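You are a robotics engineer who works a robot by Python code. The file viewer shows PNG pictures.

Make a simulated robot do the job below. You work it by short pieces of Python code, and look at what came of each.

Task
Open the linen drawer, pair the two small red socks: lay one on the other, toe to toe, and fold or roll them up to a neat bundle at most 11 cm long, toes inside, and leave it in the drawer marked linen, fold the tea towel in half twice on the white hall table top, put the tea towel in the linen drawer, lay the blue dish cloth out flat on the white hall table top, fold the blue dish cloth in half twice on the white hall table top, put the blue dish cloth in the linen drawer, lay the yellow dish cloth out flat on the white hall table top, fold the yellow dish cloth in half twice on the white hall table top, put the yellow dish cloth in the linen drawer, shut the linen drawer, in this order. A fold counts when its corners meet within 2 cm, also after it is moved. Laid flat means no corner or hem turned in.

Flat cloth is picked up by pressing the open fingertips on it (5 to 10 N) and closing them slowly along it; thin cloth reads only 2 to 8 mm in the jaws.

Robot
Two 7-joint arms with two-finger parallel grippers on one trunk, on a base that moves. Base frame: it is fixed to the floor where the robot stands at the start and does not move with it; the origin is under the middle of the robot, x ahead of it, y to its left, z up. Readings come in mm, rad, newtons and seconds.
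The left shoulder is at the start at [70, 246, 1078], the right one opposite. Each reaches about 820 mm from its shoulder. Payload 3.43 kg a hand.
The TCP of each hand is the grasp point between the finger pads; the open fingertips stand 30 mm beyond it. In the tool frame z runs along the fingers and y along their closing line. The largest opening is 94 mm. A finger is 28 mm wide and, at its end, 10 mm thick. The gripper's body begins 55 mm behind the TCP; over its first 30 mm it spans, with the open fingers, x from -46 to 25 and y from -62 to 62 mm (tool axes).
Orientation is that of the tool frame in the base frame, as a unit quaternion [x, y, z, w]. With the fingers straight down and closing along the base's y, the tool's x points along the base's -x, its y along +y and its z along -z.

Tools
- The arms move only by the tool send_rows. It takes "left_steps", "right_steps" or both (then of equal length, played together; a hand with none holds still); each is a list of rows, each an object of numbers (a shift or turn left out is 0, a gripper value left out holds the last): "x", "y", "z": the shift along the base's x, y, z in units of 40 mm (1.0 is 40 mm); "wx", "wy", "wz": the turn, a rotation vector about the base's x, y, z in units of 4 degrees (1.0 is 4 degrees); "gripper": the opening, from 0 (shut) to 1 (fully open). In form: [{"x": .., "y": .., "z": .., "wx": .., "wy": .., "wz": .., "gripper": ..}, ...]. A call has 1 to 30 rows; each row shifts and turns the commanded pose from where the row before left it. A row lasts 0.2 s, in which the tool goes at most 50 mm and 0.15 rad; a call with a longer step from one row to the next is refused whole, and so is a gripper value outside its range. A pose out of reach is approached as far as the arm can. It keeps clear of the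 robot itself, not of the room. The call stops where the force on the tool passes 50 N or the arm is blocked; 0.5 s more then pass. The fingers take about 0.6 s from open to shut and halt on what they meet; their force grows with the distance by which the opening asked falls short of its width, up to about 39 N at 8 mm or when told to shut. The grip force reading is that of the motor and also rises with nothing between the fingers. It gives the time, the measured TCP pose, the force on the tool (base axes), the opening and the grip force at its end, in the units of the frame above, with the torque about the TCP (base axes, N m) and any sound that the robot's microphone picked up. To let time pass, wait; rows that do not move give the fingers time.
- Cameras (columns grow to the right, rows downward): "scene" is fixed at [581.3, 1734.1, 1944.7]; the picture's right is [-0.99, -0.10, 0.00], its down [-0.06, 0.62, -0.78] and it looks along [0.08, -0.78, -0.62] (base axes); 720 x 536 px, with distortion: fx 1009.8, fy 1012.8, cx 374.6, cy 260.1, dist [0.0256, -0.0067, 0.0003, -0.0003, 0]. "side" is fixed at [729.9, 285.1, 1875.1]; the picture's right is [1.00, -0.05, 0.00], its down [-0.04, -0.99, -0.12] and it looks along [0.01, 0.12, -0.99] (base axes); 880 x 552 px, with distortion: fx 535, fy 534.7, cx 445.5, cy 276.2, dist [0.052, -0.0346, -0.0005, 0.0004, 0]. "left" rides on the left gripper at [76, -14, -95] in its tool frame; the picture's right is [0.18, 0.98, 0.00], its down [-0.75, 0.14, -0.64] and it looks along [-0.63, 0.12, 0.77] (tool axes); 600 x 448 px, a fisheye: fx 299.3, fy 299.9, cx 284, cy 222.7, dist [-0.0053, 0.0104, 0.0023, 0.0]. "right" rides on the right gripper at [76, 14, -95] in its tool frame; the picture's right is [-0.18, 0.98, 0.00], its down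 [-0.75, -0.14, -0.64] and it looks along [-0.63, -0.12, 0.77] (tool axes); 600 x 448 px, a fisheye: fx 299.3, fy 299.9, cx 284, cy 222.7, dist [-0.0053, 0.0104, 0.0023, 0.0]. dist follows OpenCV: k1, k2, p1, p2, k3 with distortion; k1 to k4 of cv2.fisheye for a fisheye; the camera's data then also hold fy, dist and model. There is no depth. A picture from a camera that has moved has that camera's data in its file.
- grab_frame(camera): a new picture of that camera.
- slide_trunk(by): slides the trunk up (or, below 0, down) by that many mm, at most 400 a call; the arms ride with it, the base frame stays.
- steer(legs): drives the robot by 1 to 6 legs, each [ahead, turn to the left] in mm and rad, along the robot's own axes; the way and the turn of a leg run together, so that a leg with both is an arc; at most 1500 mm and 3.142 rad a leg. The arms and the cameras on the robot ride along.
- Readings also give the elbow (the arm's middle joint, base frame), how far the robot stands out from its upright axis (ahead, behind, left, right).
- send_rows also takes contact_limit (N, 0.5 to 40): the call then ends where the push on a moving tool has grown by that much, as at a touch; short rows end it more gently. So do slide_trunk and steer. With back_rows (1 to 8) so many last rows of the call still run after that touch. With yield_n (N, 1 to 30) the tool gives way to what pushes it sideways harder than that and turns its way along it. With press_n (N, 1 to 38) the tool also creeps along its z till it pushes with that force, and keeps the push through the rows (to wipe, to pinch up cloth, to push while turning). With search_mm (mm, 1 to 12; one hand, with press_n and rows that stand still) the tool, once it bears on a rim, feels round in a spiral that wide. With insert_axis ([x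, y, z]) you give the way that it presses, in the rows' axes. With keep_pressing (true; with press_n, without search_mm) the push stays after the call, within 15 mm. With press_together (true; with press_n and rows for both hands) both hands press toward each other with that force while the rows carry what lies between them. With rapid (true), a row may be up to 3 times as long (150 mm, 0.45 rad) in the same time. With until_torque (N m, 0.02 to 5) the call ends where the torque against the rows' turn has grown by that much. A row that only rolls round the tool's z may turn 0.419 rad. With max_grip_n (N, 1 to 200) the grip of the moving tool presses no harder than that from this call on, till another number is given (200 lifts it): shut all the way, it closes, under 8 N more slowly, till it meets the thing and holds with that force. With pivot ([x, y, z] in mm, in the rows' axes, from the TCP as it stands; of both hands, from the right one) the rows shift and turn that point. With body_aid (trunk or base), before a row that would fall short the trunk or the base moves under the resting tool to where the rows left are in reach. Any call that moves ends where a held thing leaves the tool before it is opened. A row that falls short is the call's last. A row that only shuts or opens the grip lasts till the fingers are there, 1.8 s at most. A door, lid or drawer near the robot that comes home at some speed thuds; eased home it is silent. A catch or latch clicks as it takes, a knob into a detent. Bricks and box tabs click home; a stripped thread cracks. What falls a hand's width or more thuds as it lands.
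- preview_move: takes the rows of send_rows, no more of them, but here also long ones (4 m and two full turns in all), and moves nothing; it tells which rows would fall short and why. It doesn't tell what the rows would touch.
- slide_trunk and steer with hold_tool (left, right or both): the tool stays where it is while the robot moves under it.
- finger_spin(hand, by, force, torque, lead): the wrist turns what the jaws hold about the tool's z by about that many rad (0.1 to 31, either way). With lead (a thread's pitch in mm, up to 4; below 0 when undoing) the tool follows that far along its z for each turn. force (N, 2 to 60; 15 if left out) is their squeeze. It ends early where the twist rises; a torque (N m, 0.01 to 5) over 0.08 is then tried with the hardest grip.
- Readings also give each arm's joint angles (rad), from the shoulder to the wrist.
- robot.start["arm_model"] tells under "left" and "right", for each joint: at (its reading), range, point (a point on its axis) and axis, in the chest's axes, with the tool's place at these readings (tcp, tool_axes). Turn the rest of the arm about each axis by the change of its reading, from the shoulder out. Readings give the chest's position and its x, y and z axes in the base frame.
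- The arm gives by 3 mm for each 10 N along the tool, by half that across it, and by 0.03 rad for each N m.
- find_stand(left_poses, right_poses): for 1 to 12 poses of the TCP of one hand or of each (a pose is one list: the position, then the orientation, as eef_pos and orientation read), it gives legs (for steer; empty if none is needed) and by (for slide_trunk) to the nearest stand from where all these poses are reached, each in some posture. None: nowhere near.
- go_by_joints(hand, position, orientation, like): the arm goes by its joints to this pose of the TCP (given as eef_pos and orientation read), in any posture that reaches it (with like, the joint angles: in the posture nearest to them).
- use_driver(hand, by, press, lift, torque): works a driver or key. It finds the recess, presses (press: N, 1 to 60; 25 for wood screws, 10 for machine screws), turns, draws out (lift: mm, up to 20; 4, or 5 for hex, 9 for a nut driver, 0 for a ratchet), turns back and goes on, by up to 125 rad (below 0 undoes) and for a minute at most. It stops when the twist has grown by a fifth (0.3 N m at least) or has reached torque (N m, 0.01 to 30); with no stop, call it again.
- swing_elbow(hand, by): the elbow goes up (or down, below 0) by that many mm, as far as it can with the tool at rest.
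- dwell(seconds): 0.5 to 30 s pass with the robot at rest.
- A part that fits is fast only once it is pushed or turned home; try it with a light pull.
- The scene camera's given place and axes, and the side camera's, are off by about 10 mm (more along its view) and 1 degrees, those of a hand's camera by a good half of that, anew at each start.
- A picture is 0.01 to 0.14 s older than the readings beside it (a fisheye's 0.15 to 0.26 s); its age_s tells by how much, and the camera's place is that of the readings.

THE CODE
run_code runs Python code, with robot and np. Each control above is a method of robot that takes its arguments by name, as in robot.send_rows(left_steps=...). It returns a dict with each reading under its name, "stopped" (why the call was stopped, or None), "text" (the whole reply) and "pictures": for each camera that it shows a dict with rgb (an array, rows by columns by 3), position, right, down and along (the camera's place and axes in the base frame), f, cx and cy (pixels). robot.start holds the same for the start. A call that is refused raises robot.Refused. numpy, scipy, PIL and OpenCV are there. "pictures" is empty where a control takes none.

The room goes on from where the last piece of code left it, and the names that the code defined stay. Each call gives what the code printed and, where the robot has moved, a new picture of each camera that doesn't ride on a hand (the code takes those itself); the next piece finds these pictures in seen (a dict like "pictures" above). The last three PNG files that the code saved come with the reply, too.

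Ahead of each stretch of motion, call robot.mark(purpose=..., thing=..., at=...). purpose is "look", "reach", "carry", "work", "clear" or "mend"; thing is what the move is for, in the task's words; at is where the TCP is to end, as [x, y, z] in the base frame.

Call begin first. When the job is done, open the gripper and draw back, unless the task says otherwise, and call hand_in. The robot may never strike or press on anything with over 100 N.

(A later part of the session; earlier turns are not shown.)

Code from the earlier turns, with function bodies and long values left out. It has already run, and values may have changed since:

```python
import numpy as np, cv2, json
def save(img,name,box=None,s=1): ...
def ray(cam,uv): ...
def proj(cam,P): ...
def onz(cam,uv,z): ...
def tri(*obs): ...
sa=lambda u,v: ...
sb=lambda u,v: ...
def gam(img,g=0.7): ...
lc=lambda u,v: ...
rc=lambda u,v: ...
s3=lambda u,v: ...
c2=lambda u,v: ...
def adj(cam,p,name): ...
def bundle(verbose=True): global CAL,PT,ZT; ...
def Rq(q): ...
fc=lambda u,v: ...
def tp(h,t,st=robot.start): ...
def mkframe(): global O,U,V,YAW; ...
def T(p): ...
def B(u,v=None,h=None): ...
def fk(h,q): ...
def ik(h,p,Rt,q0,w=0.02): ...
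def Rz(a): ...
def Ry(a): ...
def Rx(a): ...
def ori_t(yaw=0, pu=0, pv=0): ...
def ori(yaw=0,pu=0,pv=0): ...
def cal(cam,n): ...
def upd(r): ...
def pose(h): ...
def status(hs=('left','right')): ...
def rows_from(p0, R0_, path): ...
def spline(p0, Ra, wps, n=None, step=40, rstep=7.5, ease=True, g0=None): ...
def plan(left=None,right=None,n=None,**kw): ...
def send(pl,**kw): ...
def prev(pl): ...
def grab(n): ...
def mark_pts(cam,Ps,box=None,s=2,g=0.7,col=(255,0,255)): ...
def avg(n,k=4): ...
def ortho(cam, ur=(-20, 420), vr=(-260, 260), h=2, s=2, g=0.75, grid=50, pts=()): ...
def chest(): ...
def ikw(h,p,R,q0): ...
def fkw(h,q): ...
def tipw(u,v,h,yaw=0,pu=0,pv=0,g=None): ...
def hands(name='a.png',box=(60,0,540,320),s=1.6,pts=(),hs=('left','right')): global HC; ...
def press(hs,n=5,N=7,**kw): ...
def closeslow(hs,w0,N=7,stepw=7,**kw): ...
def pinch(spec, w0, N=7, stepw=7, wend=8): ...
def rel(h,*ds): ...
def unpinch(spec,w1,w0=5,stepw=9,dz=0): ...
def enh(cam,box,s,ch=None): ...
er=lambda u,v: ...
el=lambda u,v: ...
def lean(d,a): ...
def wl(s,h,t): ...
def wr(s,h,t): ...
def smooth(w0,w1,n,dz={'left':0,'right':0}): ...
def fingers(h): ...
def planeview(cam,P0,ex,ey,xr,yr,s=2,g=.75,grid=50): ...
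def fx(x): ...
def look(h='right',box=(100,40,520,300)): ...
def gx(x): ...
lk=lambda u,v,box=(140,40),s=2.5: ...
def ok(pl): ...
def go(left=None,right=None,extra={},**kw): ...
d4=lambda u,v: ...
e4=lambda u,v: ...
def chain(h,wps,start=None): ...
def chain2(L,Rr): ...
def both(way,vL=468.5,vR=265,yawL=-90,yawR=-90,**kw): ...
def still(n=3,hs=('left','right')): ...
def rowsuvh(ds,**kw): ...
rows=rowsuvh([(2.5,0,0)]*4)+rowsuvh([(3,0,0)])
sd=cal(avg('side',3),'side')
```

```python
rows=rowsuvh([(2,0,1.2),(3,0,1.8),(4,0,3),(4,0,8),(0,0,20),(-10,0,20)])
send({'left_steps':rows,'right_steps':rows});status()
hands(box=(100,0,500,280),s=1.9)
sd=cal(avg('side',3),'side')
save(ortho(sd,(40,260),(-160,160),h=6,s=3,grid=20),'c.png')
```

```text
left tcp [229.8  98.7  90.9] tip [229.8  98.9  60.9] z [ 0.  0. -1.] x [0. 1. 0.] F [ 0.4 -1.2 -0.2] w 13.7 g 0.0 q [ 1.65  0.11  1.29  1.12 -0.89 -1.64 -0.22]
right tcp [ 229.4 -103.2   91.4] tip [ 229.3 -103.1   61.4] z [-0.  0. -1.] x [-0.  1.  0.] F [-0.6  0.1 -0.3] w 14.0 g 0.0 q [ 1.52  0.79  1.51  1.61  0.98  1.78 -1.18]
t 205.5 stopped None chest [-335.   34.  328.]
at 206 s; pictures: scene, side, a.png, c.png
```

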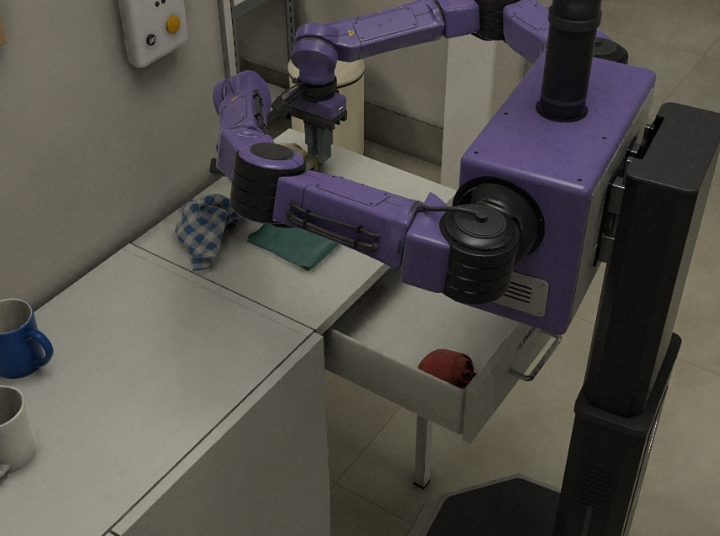

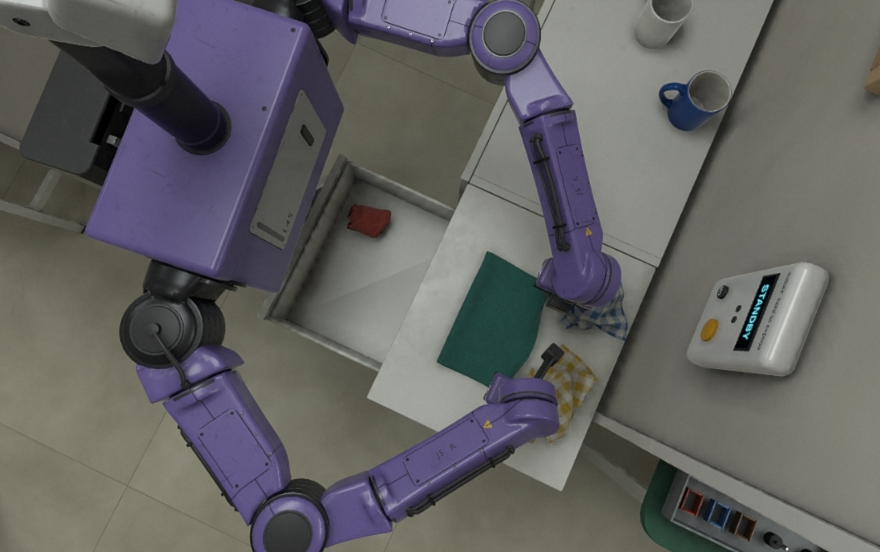

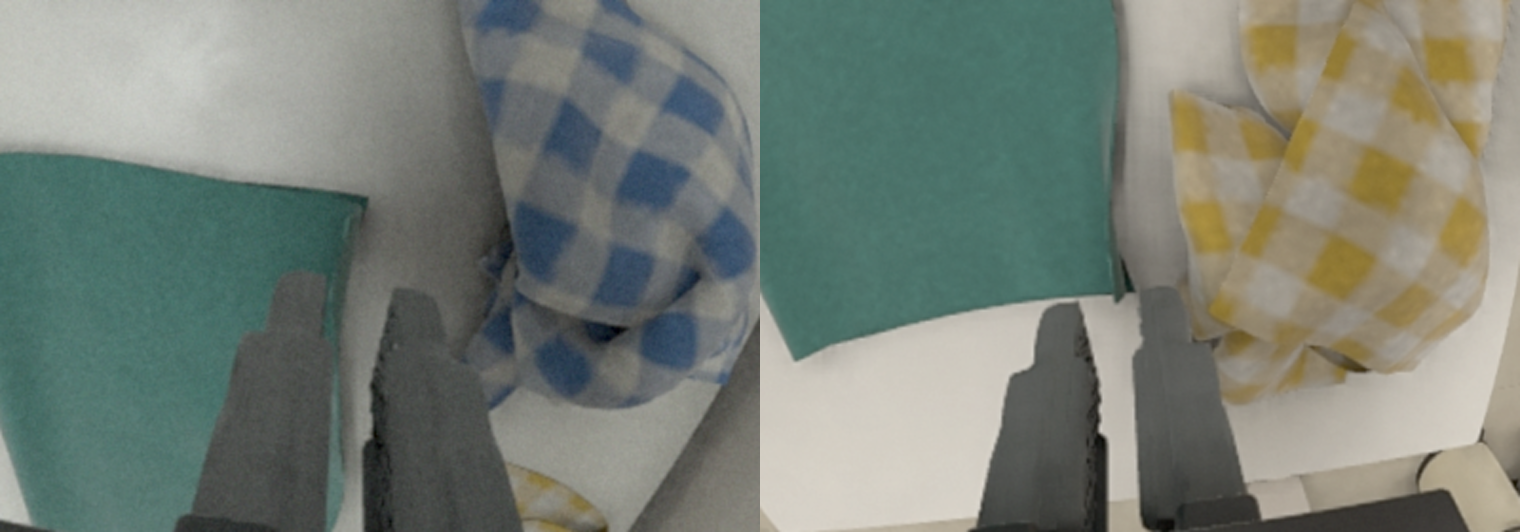

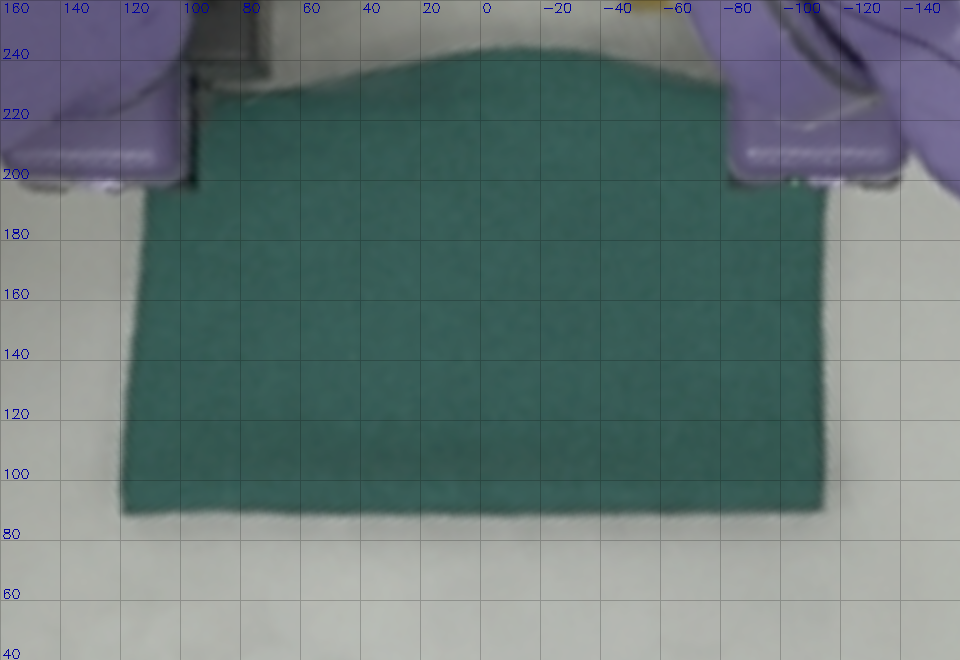

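```python
robot.mark(purpose='reach',thing='tea towel, right edge',at=B(168,-94,45).tolist())
go(left=[tipw(190,200,90,-70),tipw(130,290,90,-40)],right=[tipw(185,-98,55,-35,g=28),tipw(168,-94,22,0)],step=35,rstep=8);status()
sd=cal(avg('side',3),'side');rh=cal(avg('right',3),'right')
save(np.hstack([ortho(sd,(60,270),(-140,140),h=6,s=3,grid=20),ortho(rh,(60,270),(-140,-20),h=6,s=3,grid=20)]),'c.png')
```

```text
left tcp [130.  290.2 120.4] tip [130.  290.1  90.4] z [-0. -0. -1.] x [-0.77  0.64 -0.  ] F [ 0.4 -0.6 -1.3] w 13.7 g 0.0 q [ 1.95  0.82  1.07  1.84 -0.92 -1.54  0.57]
right tcp [167.6 -93.8  52.1] tip [167.7 -93.7  22.1] z [ 0.  0. -1.] x [-1.    0.01 -0.  ] F [-0.4  0.   0.3] w 28.1 g 0.1 q [ 1.57  0.86  1.33  1.85  1.03  1.59 -2.49]
t 208.8 stopped None chest [-335.   34.  328.]
at 209 s; pictures: scene, side, c.png
```

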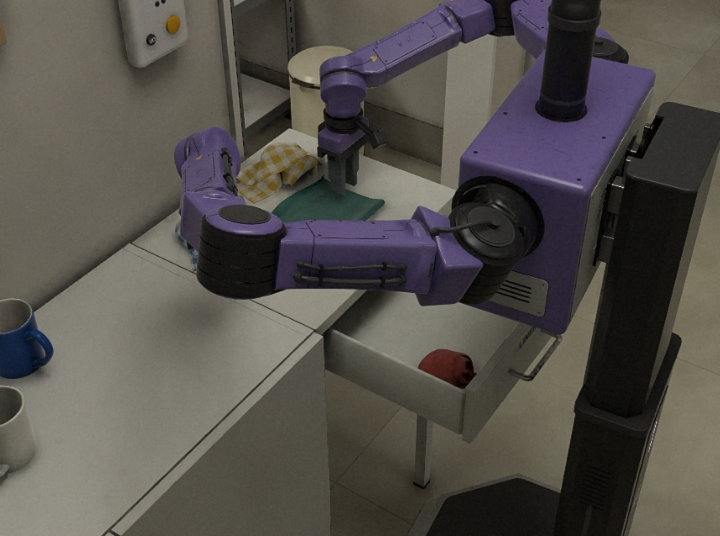

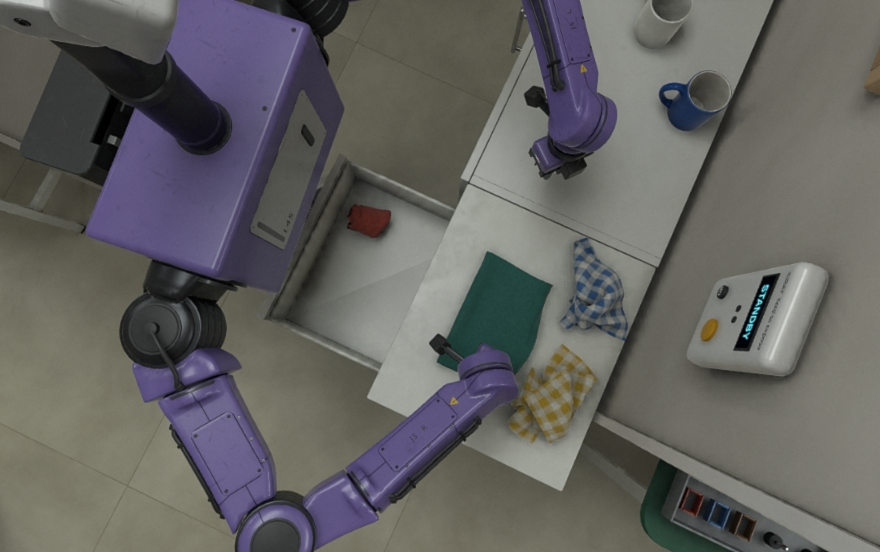

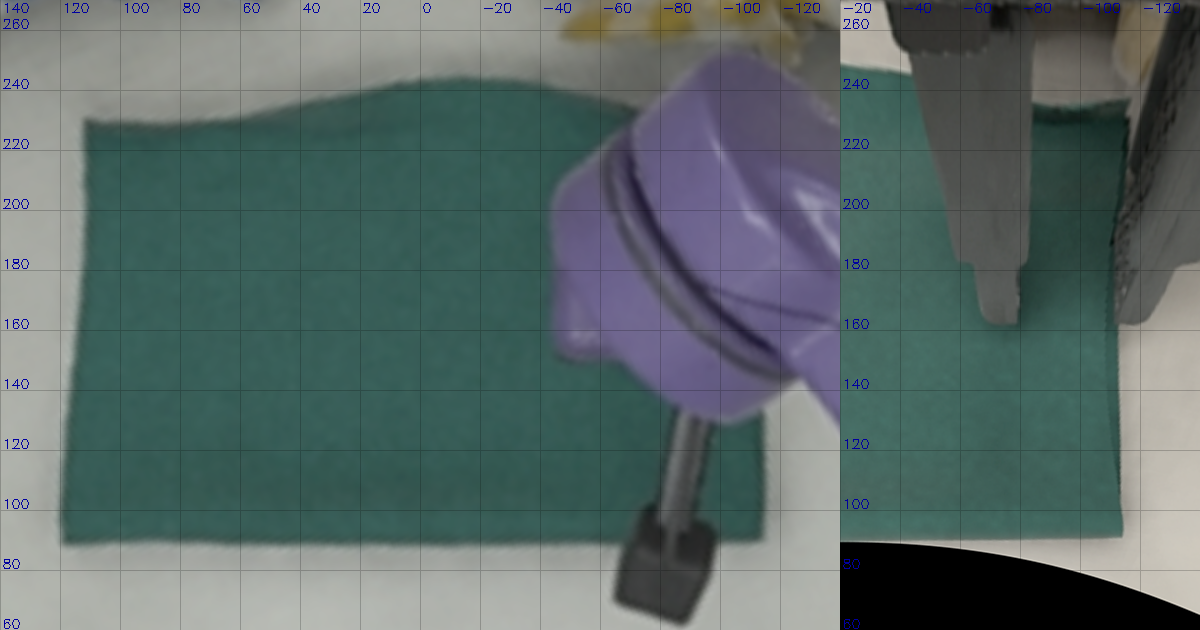

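```python
go(right=[tipw(168,-89,10,0)],n=2)
press(['right'],4,N=7);status(['right'])
pinch({'right':np.array([0,1.])},28,stepw=6,wend=6);status(['right'])
robot.mark(purpose='work',thing='tea towel, second fold',at=B(168,71,45).tolist())
go(right=[tipw(168,-64,34,0),tipw(168,-15,66,0)],step=18);status(['right'])
rh=cal(avg('right',3),'right');save(mark_pts(rh,[],(60,0,540,330),2.2),'a.png')
save(mark_pts(cal(avg('scene',3),'scene'),[],(230,130,430,290),5),'b.png')
```

```text
right tcp [168.5 -88.6  35. ] tip [168.5 -88.6   5. ] z [ 0. -0. -1.] x [-1. -0. -0.] F [ 0.1 -0.5  8.8] w 28.1 g 0.5 q [ 1.54  0.83  1.32  1.81  1.02  1.56 -2.48]
t 210.8 stopped None chest [-336.   35.  328.]
right tcp [168.2 -78.6  35. ] tip [168.2 -78.6   5. ] z [ 0.  0. -1.] x [-1. -0.  0.] F [-0.  -2.6  7.5] w 2.2 g 39.3 q [ 1.54  0.8   1.32  1.8   1.02  1.56 -2.46]
t 212.0 stopped None chest [-336.   34.  328.]
right tcp [167.9 -14.4  93.3] tip [167.8 -14.5  63.3] z [-0. -0. -1.] x [-1. -0.  0.] F [-0.4 -0.3  0.2] w 2.2 g 39.0 q [ 1.64  0.63  1.37  1.75  1.09  1.68 -2.42]
t 213.9 stopped None chest [-335.   35.  328.]
at 214 s; pictures: scene, side, a.png, b.png
```

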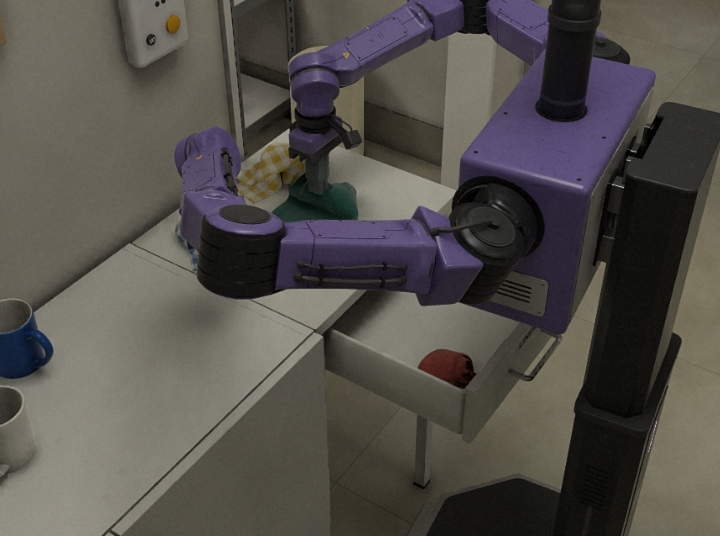

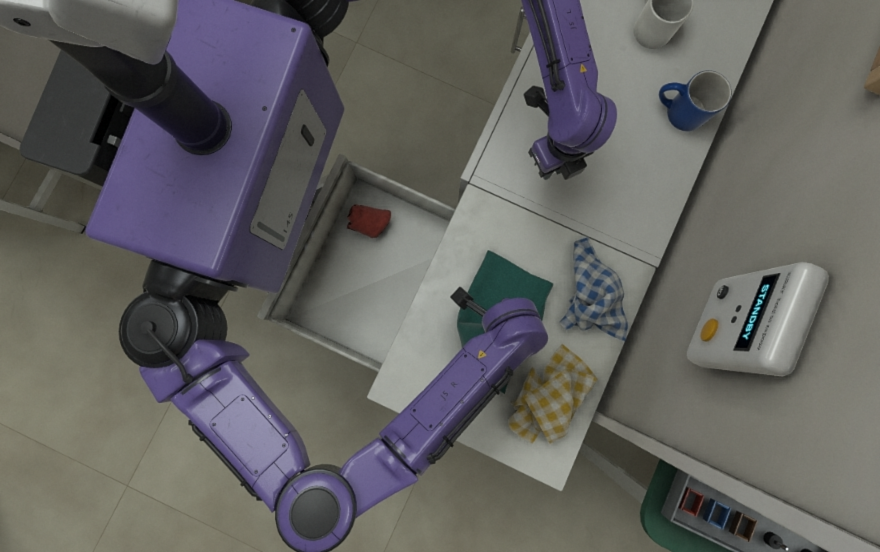

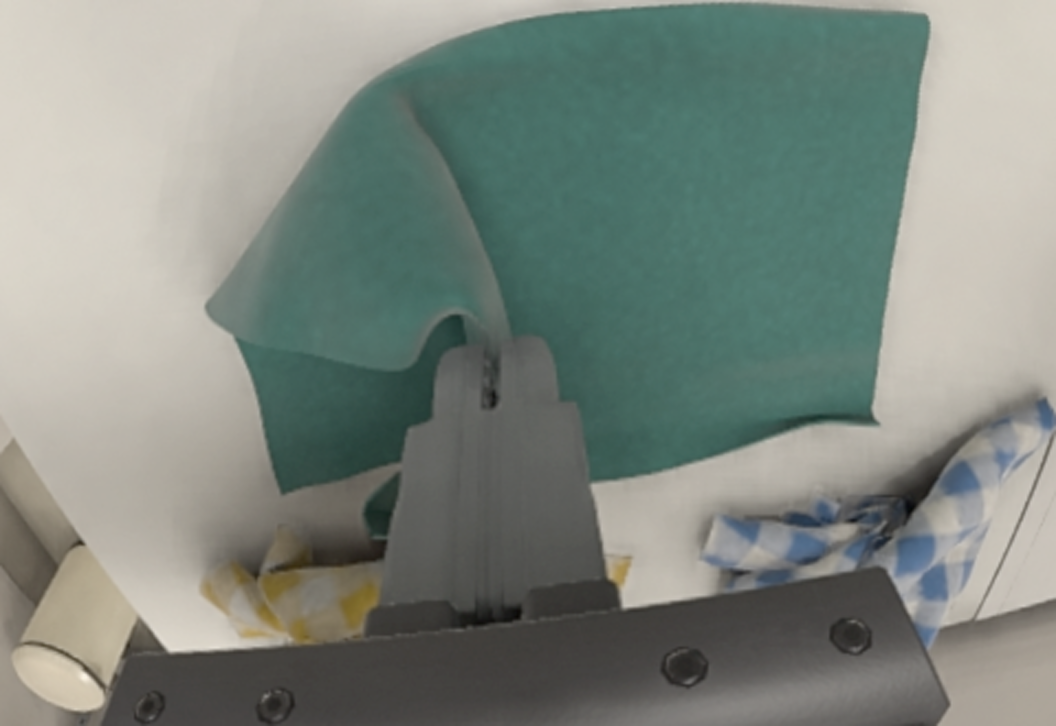

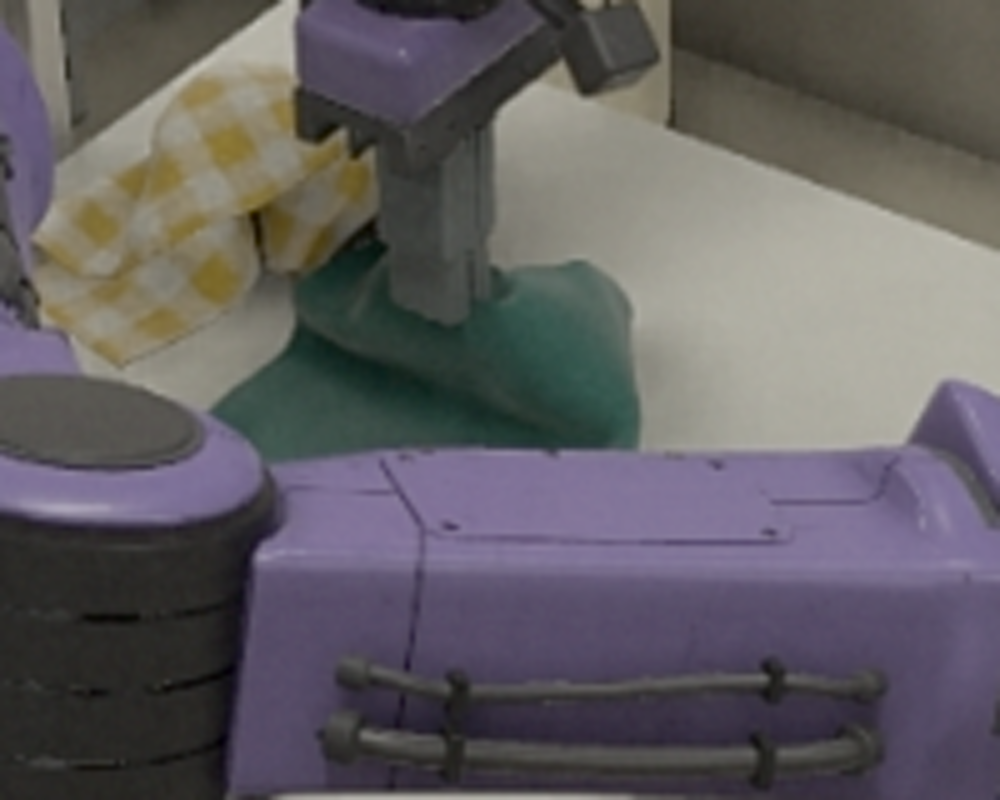

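```python
status(['left','right'])
import inspect
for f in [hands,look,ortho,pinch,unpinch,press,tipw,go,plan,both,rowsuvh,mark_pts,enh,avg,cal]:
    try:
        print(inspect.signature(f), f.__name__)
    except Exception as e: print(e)
S=avg('side',3); C=avg('scene',3)
print(type(S), S.keys() if isinstance(S,dict) else '')
```

```text
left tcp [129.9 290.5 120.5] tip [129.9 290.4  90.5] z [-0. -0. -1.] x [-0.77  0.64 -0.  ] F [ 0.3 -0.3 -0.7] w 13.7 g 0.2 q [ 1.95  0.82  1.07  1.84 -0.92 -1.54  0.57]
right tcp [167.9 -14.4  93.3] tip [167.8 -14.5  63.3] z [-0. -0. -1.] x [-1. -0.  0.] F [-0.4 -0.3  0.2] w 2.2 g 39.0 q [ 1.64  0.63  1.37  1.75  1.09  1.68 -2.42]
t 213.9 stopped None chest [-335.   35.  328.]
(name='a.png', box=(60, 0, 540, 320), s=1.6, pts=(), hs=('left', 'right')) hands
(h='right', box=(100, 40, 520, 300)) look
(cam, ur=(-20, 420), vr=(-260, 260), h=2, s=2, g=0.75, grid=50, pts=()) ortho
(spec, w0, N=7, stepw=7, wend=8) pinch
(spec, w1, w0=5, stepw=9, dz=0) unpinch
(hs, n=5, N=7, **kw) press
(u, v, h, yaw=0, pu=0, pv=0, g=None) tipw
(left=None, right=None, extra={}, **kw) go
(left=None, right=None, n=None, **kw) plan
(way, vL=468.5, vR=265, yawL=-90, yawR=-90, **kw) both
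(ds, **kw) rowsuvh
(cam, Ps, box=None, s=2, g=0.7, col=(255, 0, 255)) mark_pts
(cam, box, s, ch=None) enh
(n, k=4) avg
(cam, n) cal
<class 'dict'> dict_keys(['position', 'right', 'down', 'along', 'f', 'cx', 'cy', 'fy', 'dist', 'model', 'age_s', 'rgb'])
at 214 s; pictures: none, as the robot has not moved
```

```python
save(ortho(S,(0,420),(-260,260),h=4,s=2),'a.png')
save(C['rgb'],'b.png')
hands('c.png',box=(0,0,600,448),s=1.4)
```

```text
at 214 s; pictures: a.png, b.png, c.png
```

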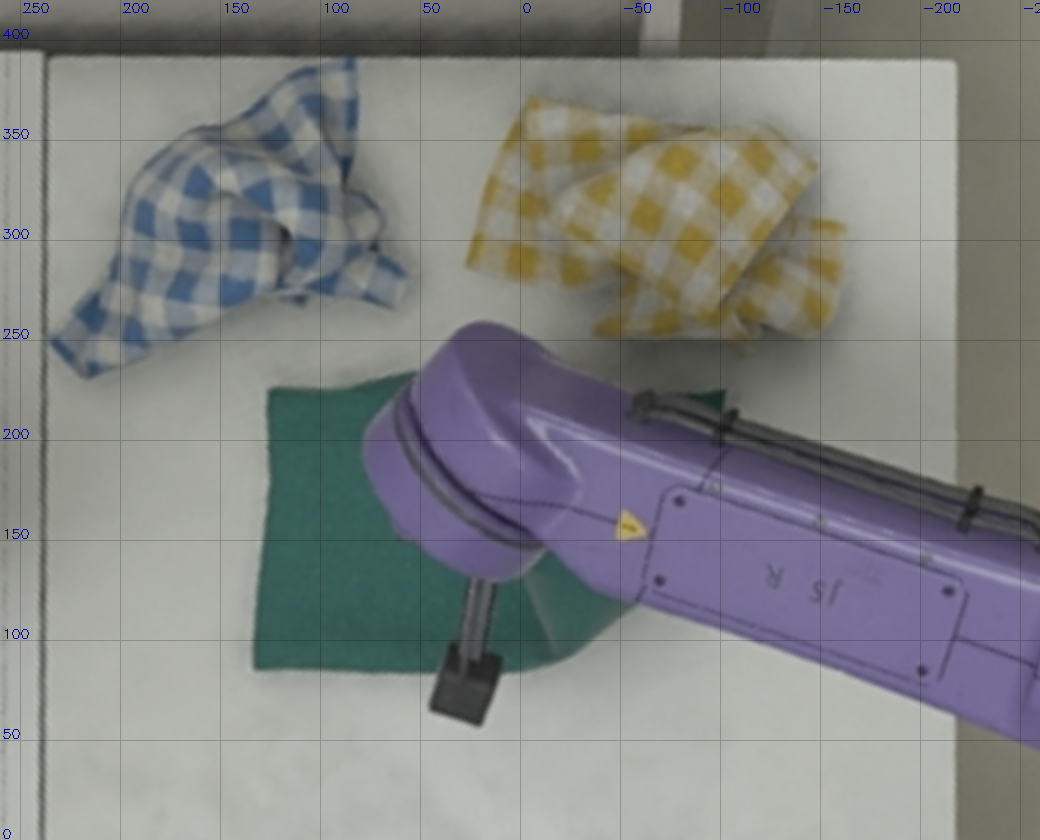

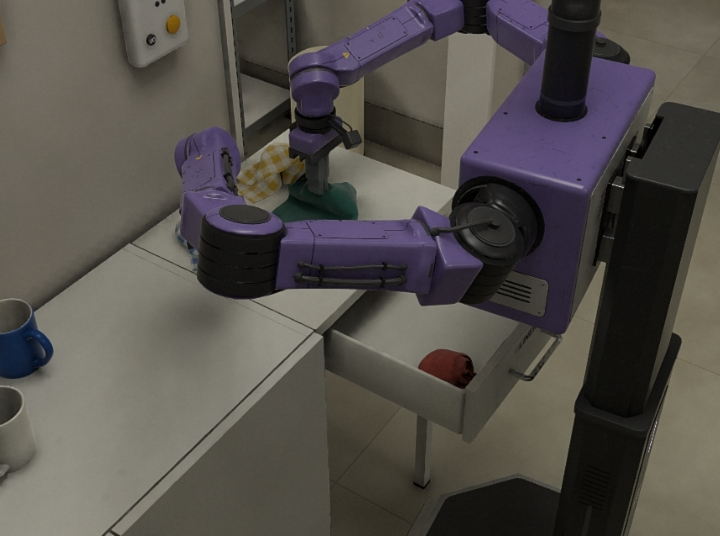

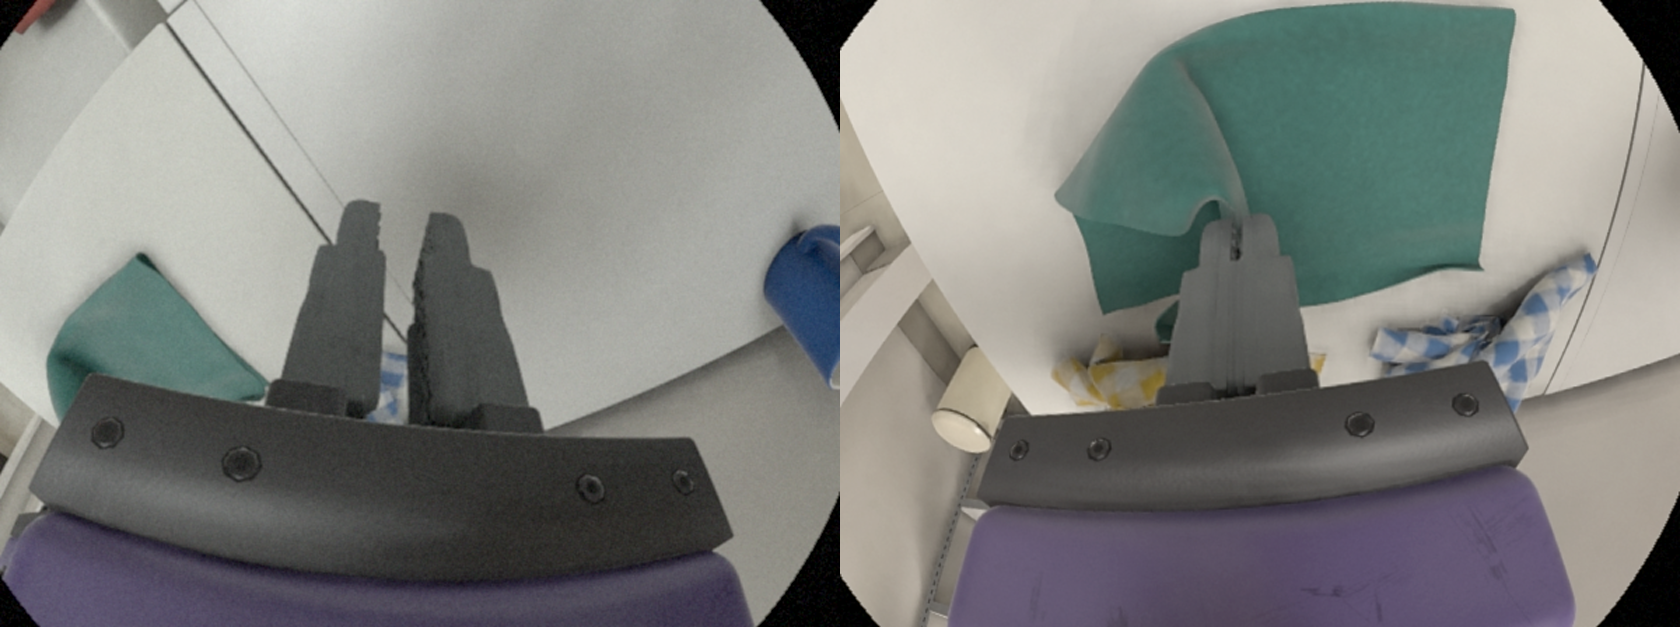

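```python
C=avg('scene',8)
save(enh(C,(220,130,400,260),6),'a.png')
R=avg('right',4)
save(enh(R,(130,0,400,280),4),'b.png')
```

```text
at 214 s; pictures: a.png, b.png
```

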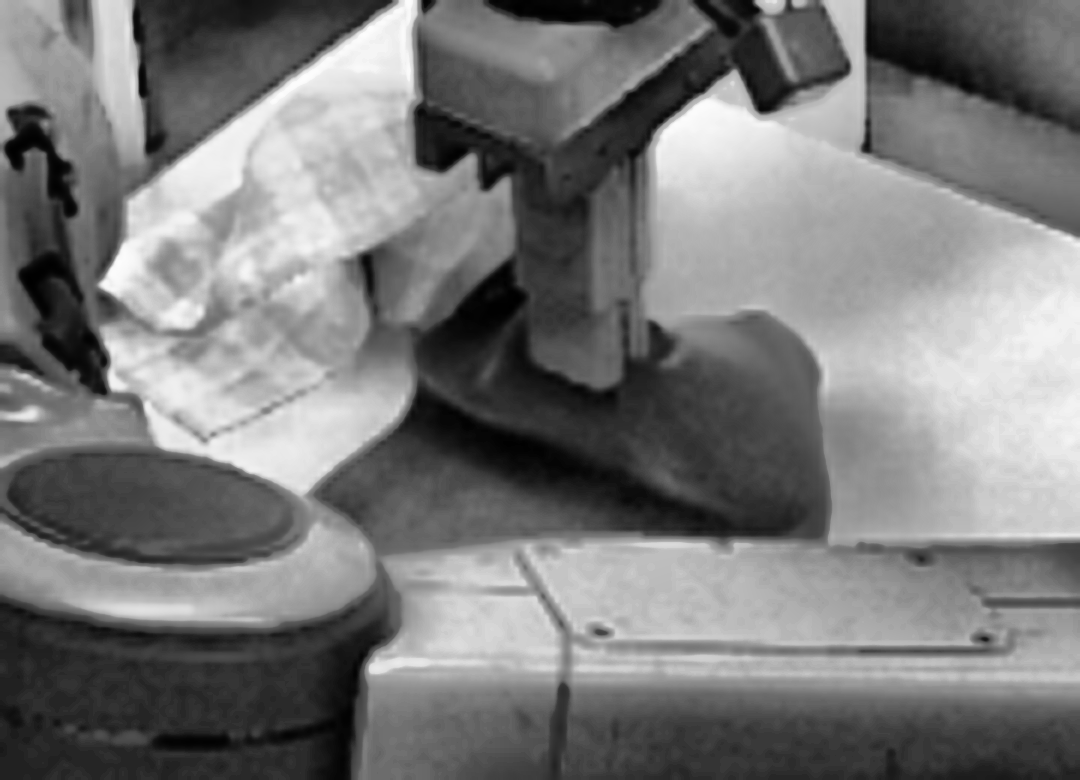

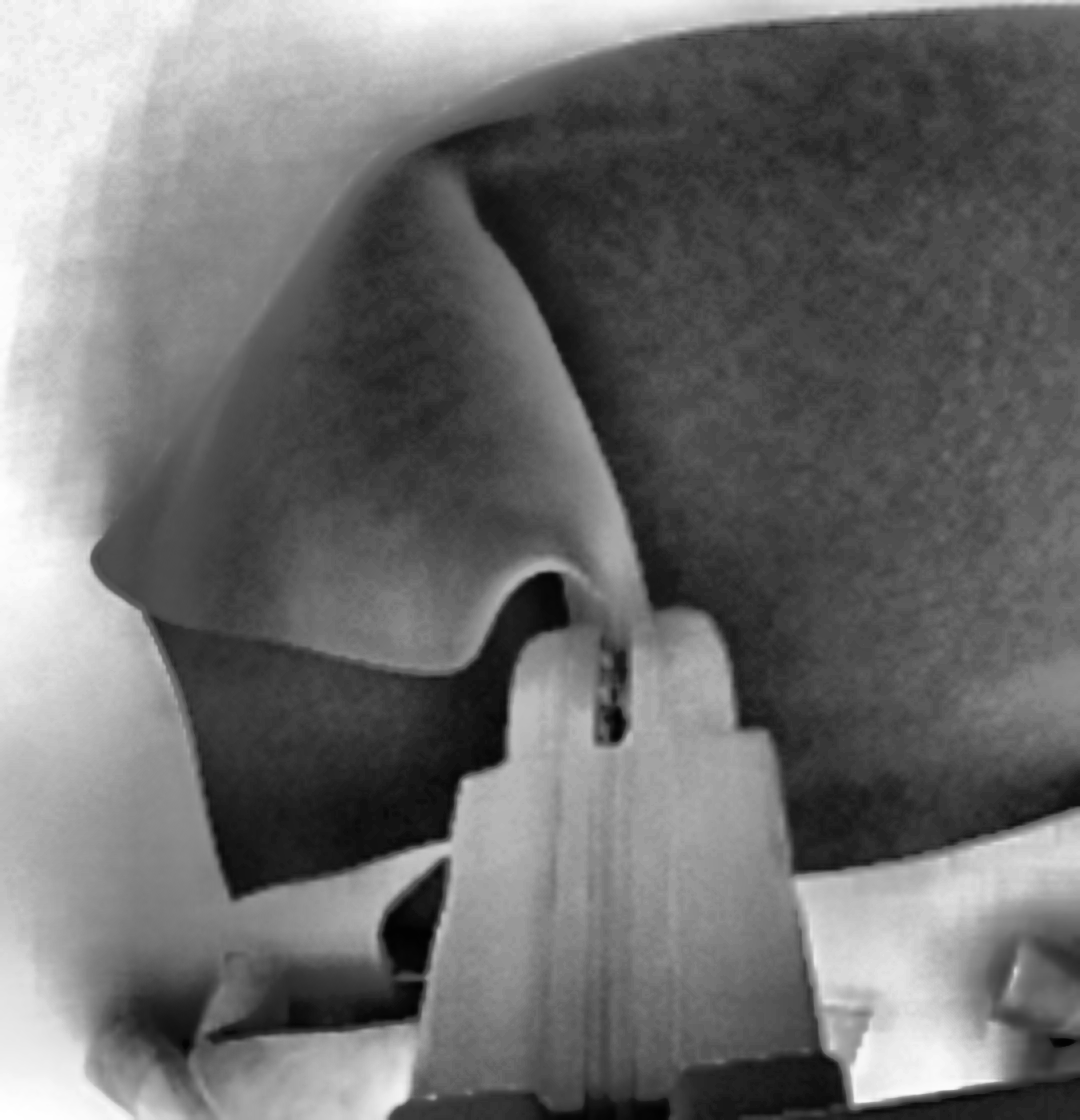

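```python
robot.mark(purpose='mend',thing='tea towel',at=list(map(float,B(168,-80,37))))
go(right=[tipw(168,-45,56),tipw(168,-68,40)],step=14)
status(['right'])
R=avg('right',2);C=avg('scene',4)
save(enh(C,(220,120,400,250),5),'a.png')
save(enh(R,(100,0,450,290),3),'b.png')
```

```text
right tcp [168.3 -68.1  69.8] tip [168.4 -68.2  39.8] z [ 0. -0. -1.] x [-1. -0. -0.] F [-0.6  0.3  0.4] w 2.2 g 38.9 q [ 1.59  0.78  1.35  1.83  1.04  1.64 -2.47]
t 215.6 stopped None chest [-335.   34.  330.]
at 216 s; pictures: scene, side, a.png, b.png
```

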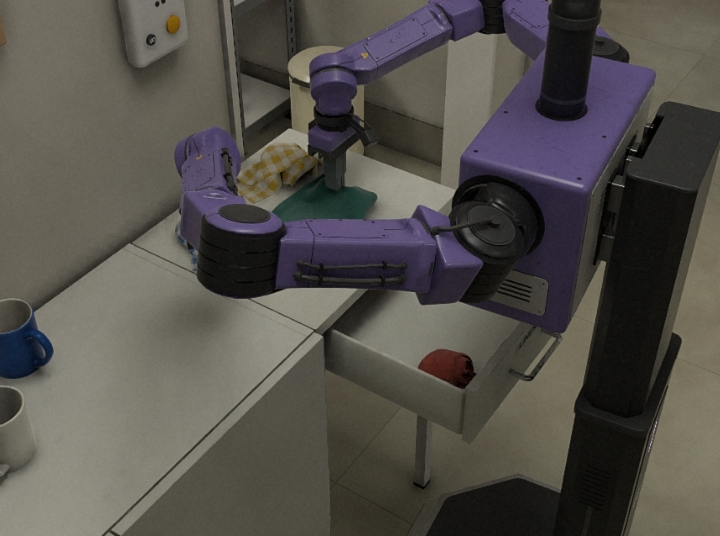

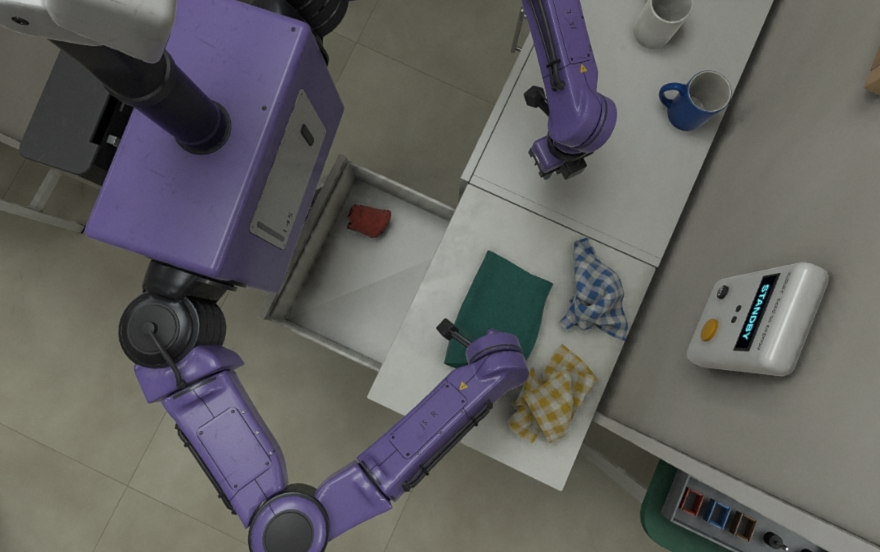

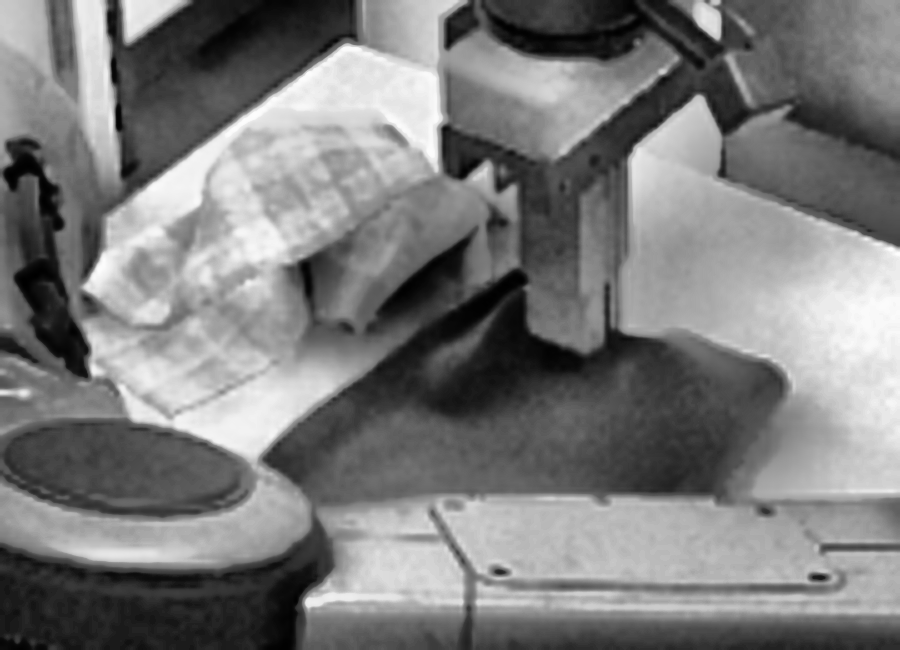

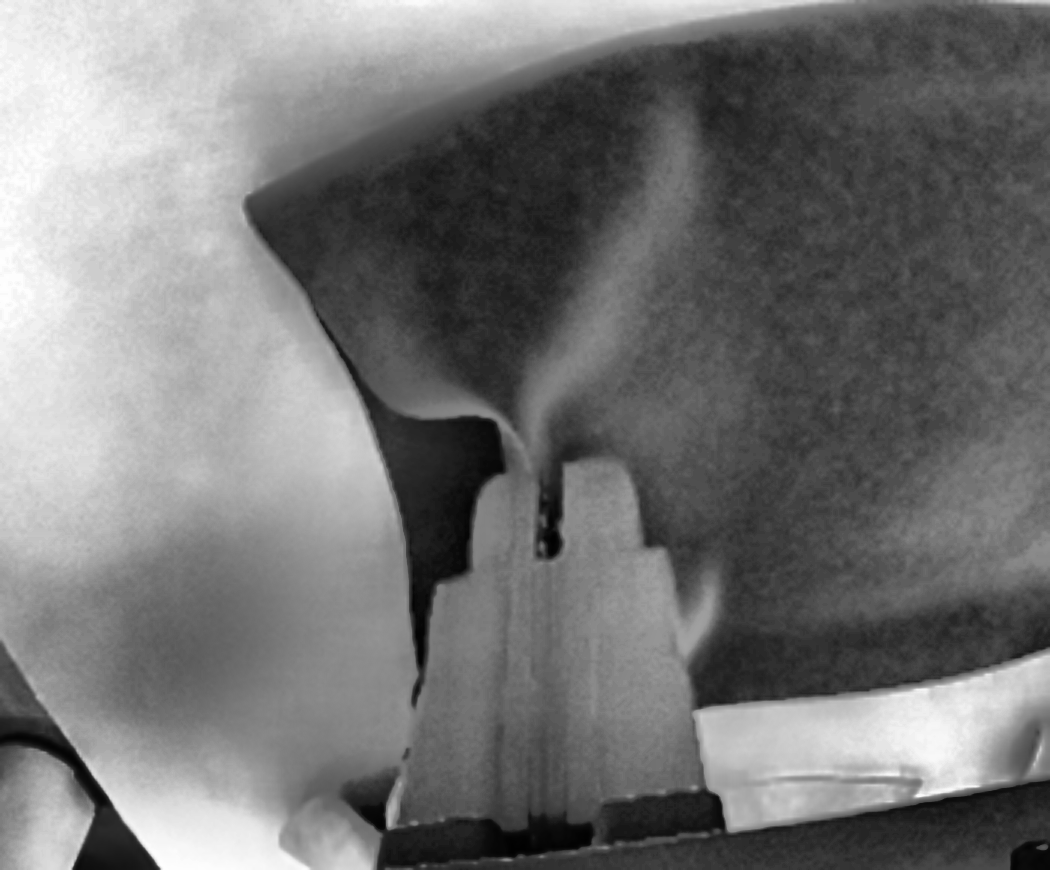

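```python
go(right=[tipw(168,-84,28),tipw(168,-90,18)],step=10)
status(['right'])
R=avg('right',2);C=avg('scene',4)
save(enh(C,(220,120,400,250),5),'a.png')
save(enh(R,(100,0,450,290),3),'b.png')
```

```text
right tcp [167.5 -89.9  48. ] tip [167.4 -89.8  18. ] z [-0.  0. -1.] x [-1. -0.  0.] F [-0.2  0.4  0.5] w 2.2 g 38.9 q [ 1.56  0.84  1.32  1.84  1.03  1.58 -2.48]
t 216.8 stopped None chest [-335.   34.  330.]
at 217 s; pictures: scene, side, a.png, b.png
```

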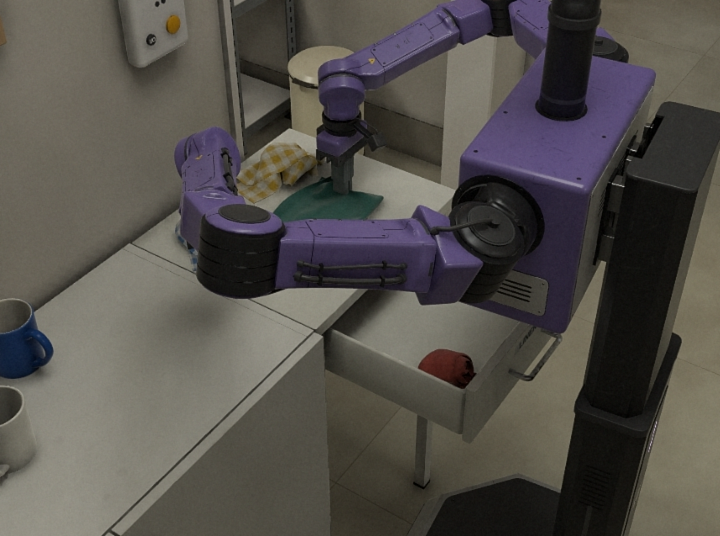

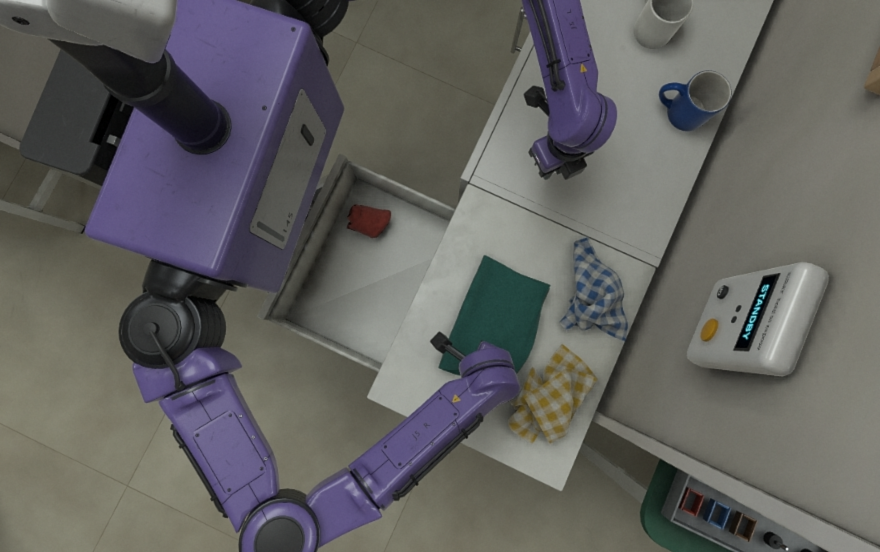

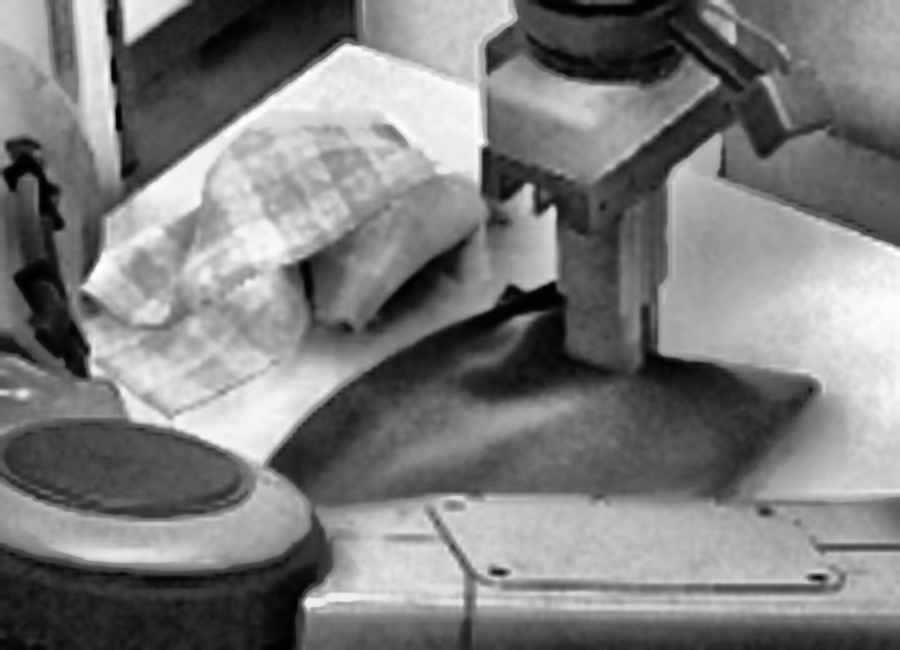

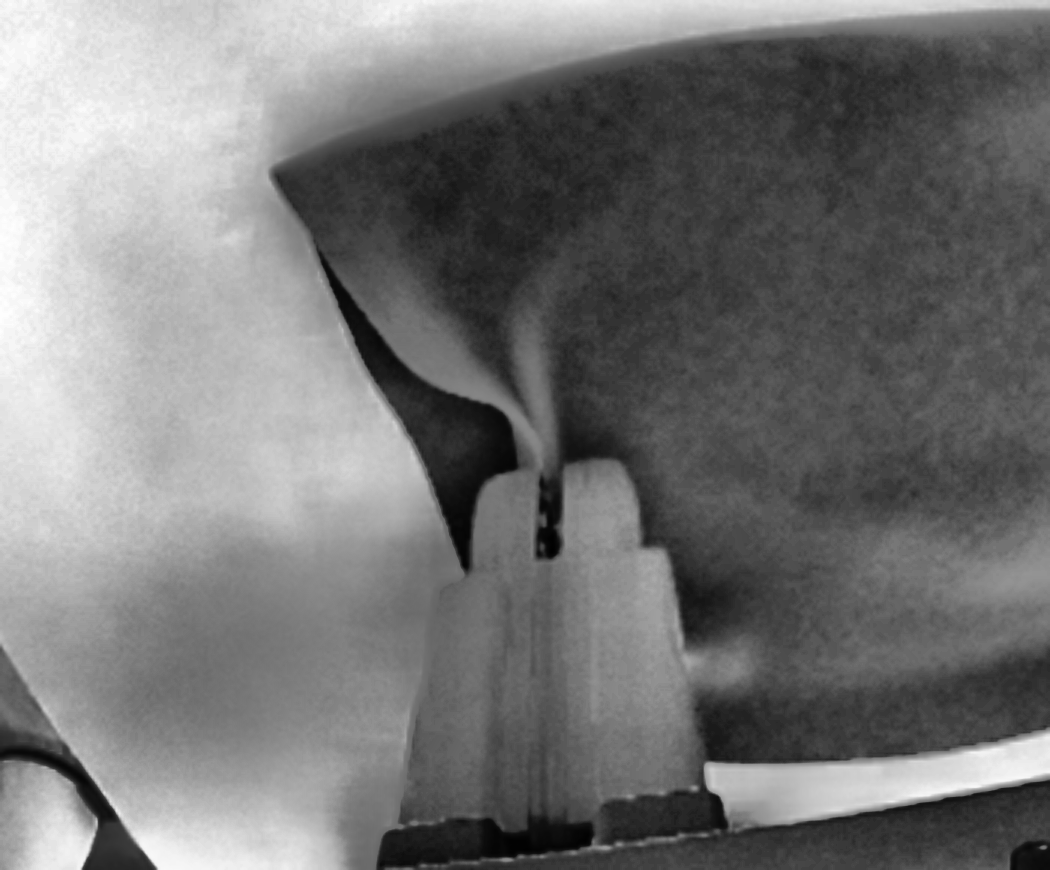

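```python
go(right=[tipw(168,-92,7.0)],step=6)
status(['right'])
unpinch({'right':(0,-1)},30,w0=3,stepw=7)
status(['right'])
R=avg('right',2);C=avg('scene',4)
save(enh(C,(220,120,400,250),5),'a.png')
save(enh(R,(100,0,450,290),3),'b.png')
```

```text
right tcp [168.5 -91.2  37.4] tip [168.5 -91.2   7.4] z [ 0. -0. -1.] x [-1.    0.01 -0.  ] F [-0.4  0.4  0.7] w 2.2 g 38.5 q [ 1.54  0.84  1.31  1.83  1.02  1.56 -2.47]
t 218.0 stopped None chest [-335.   35.  330.]
right tcp [ 168.3 -105.6   37.7] tip [ 168.3 -105.6    7.7] z [ 0. -0. -1.] x [-1.    0.01 -0.  ] F [-0.1  0.3 -0.1] w 29.9 g 0.1 q [ 1.55  0.88  1.31  1.84  1.02  1.55 -2.49]
t 219.1 stopped None chest [-335.   34.  330.]
at 219 s; pictures: scene, side, a.png, b.png
```

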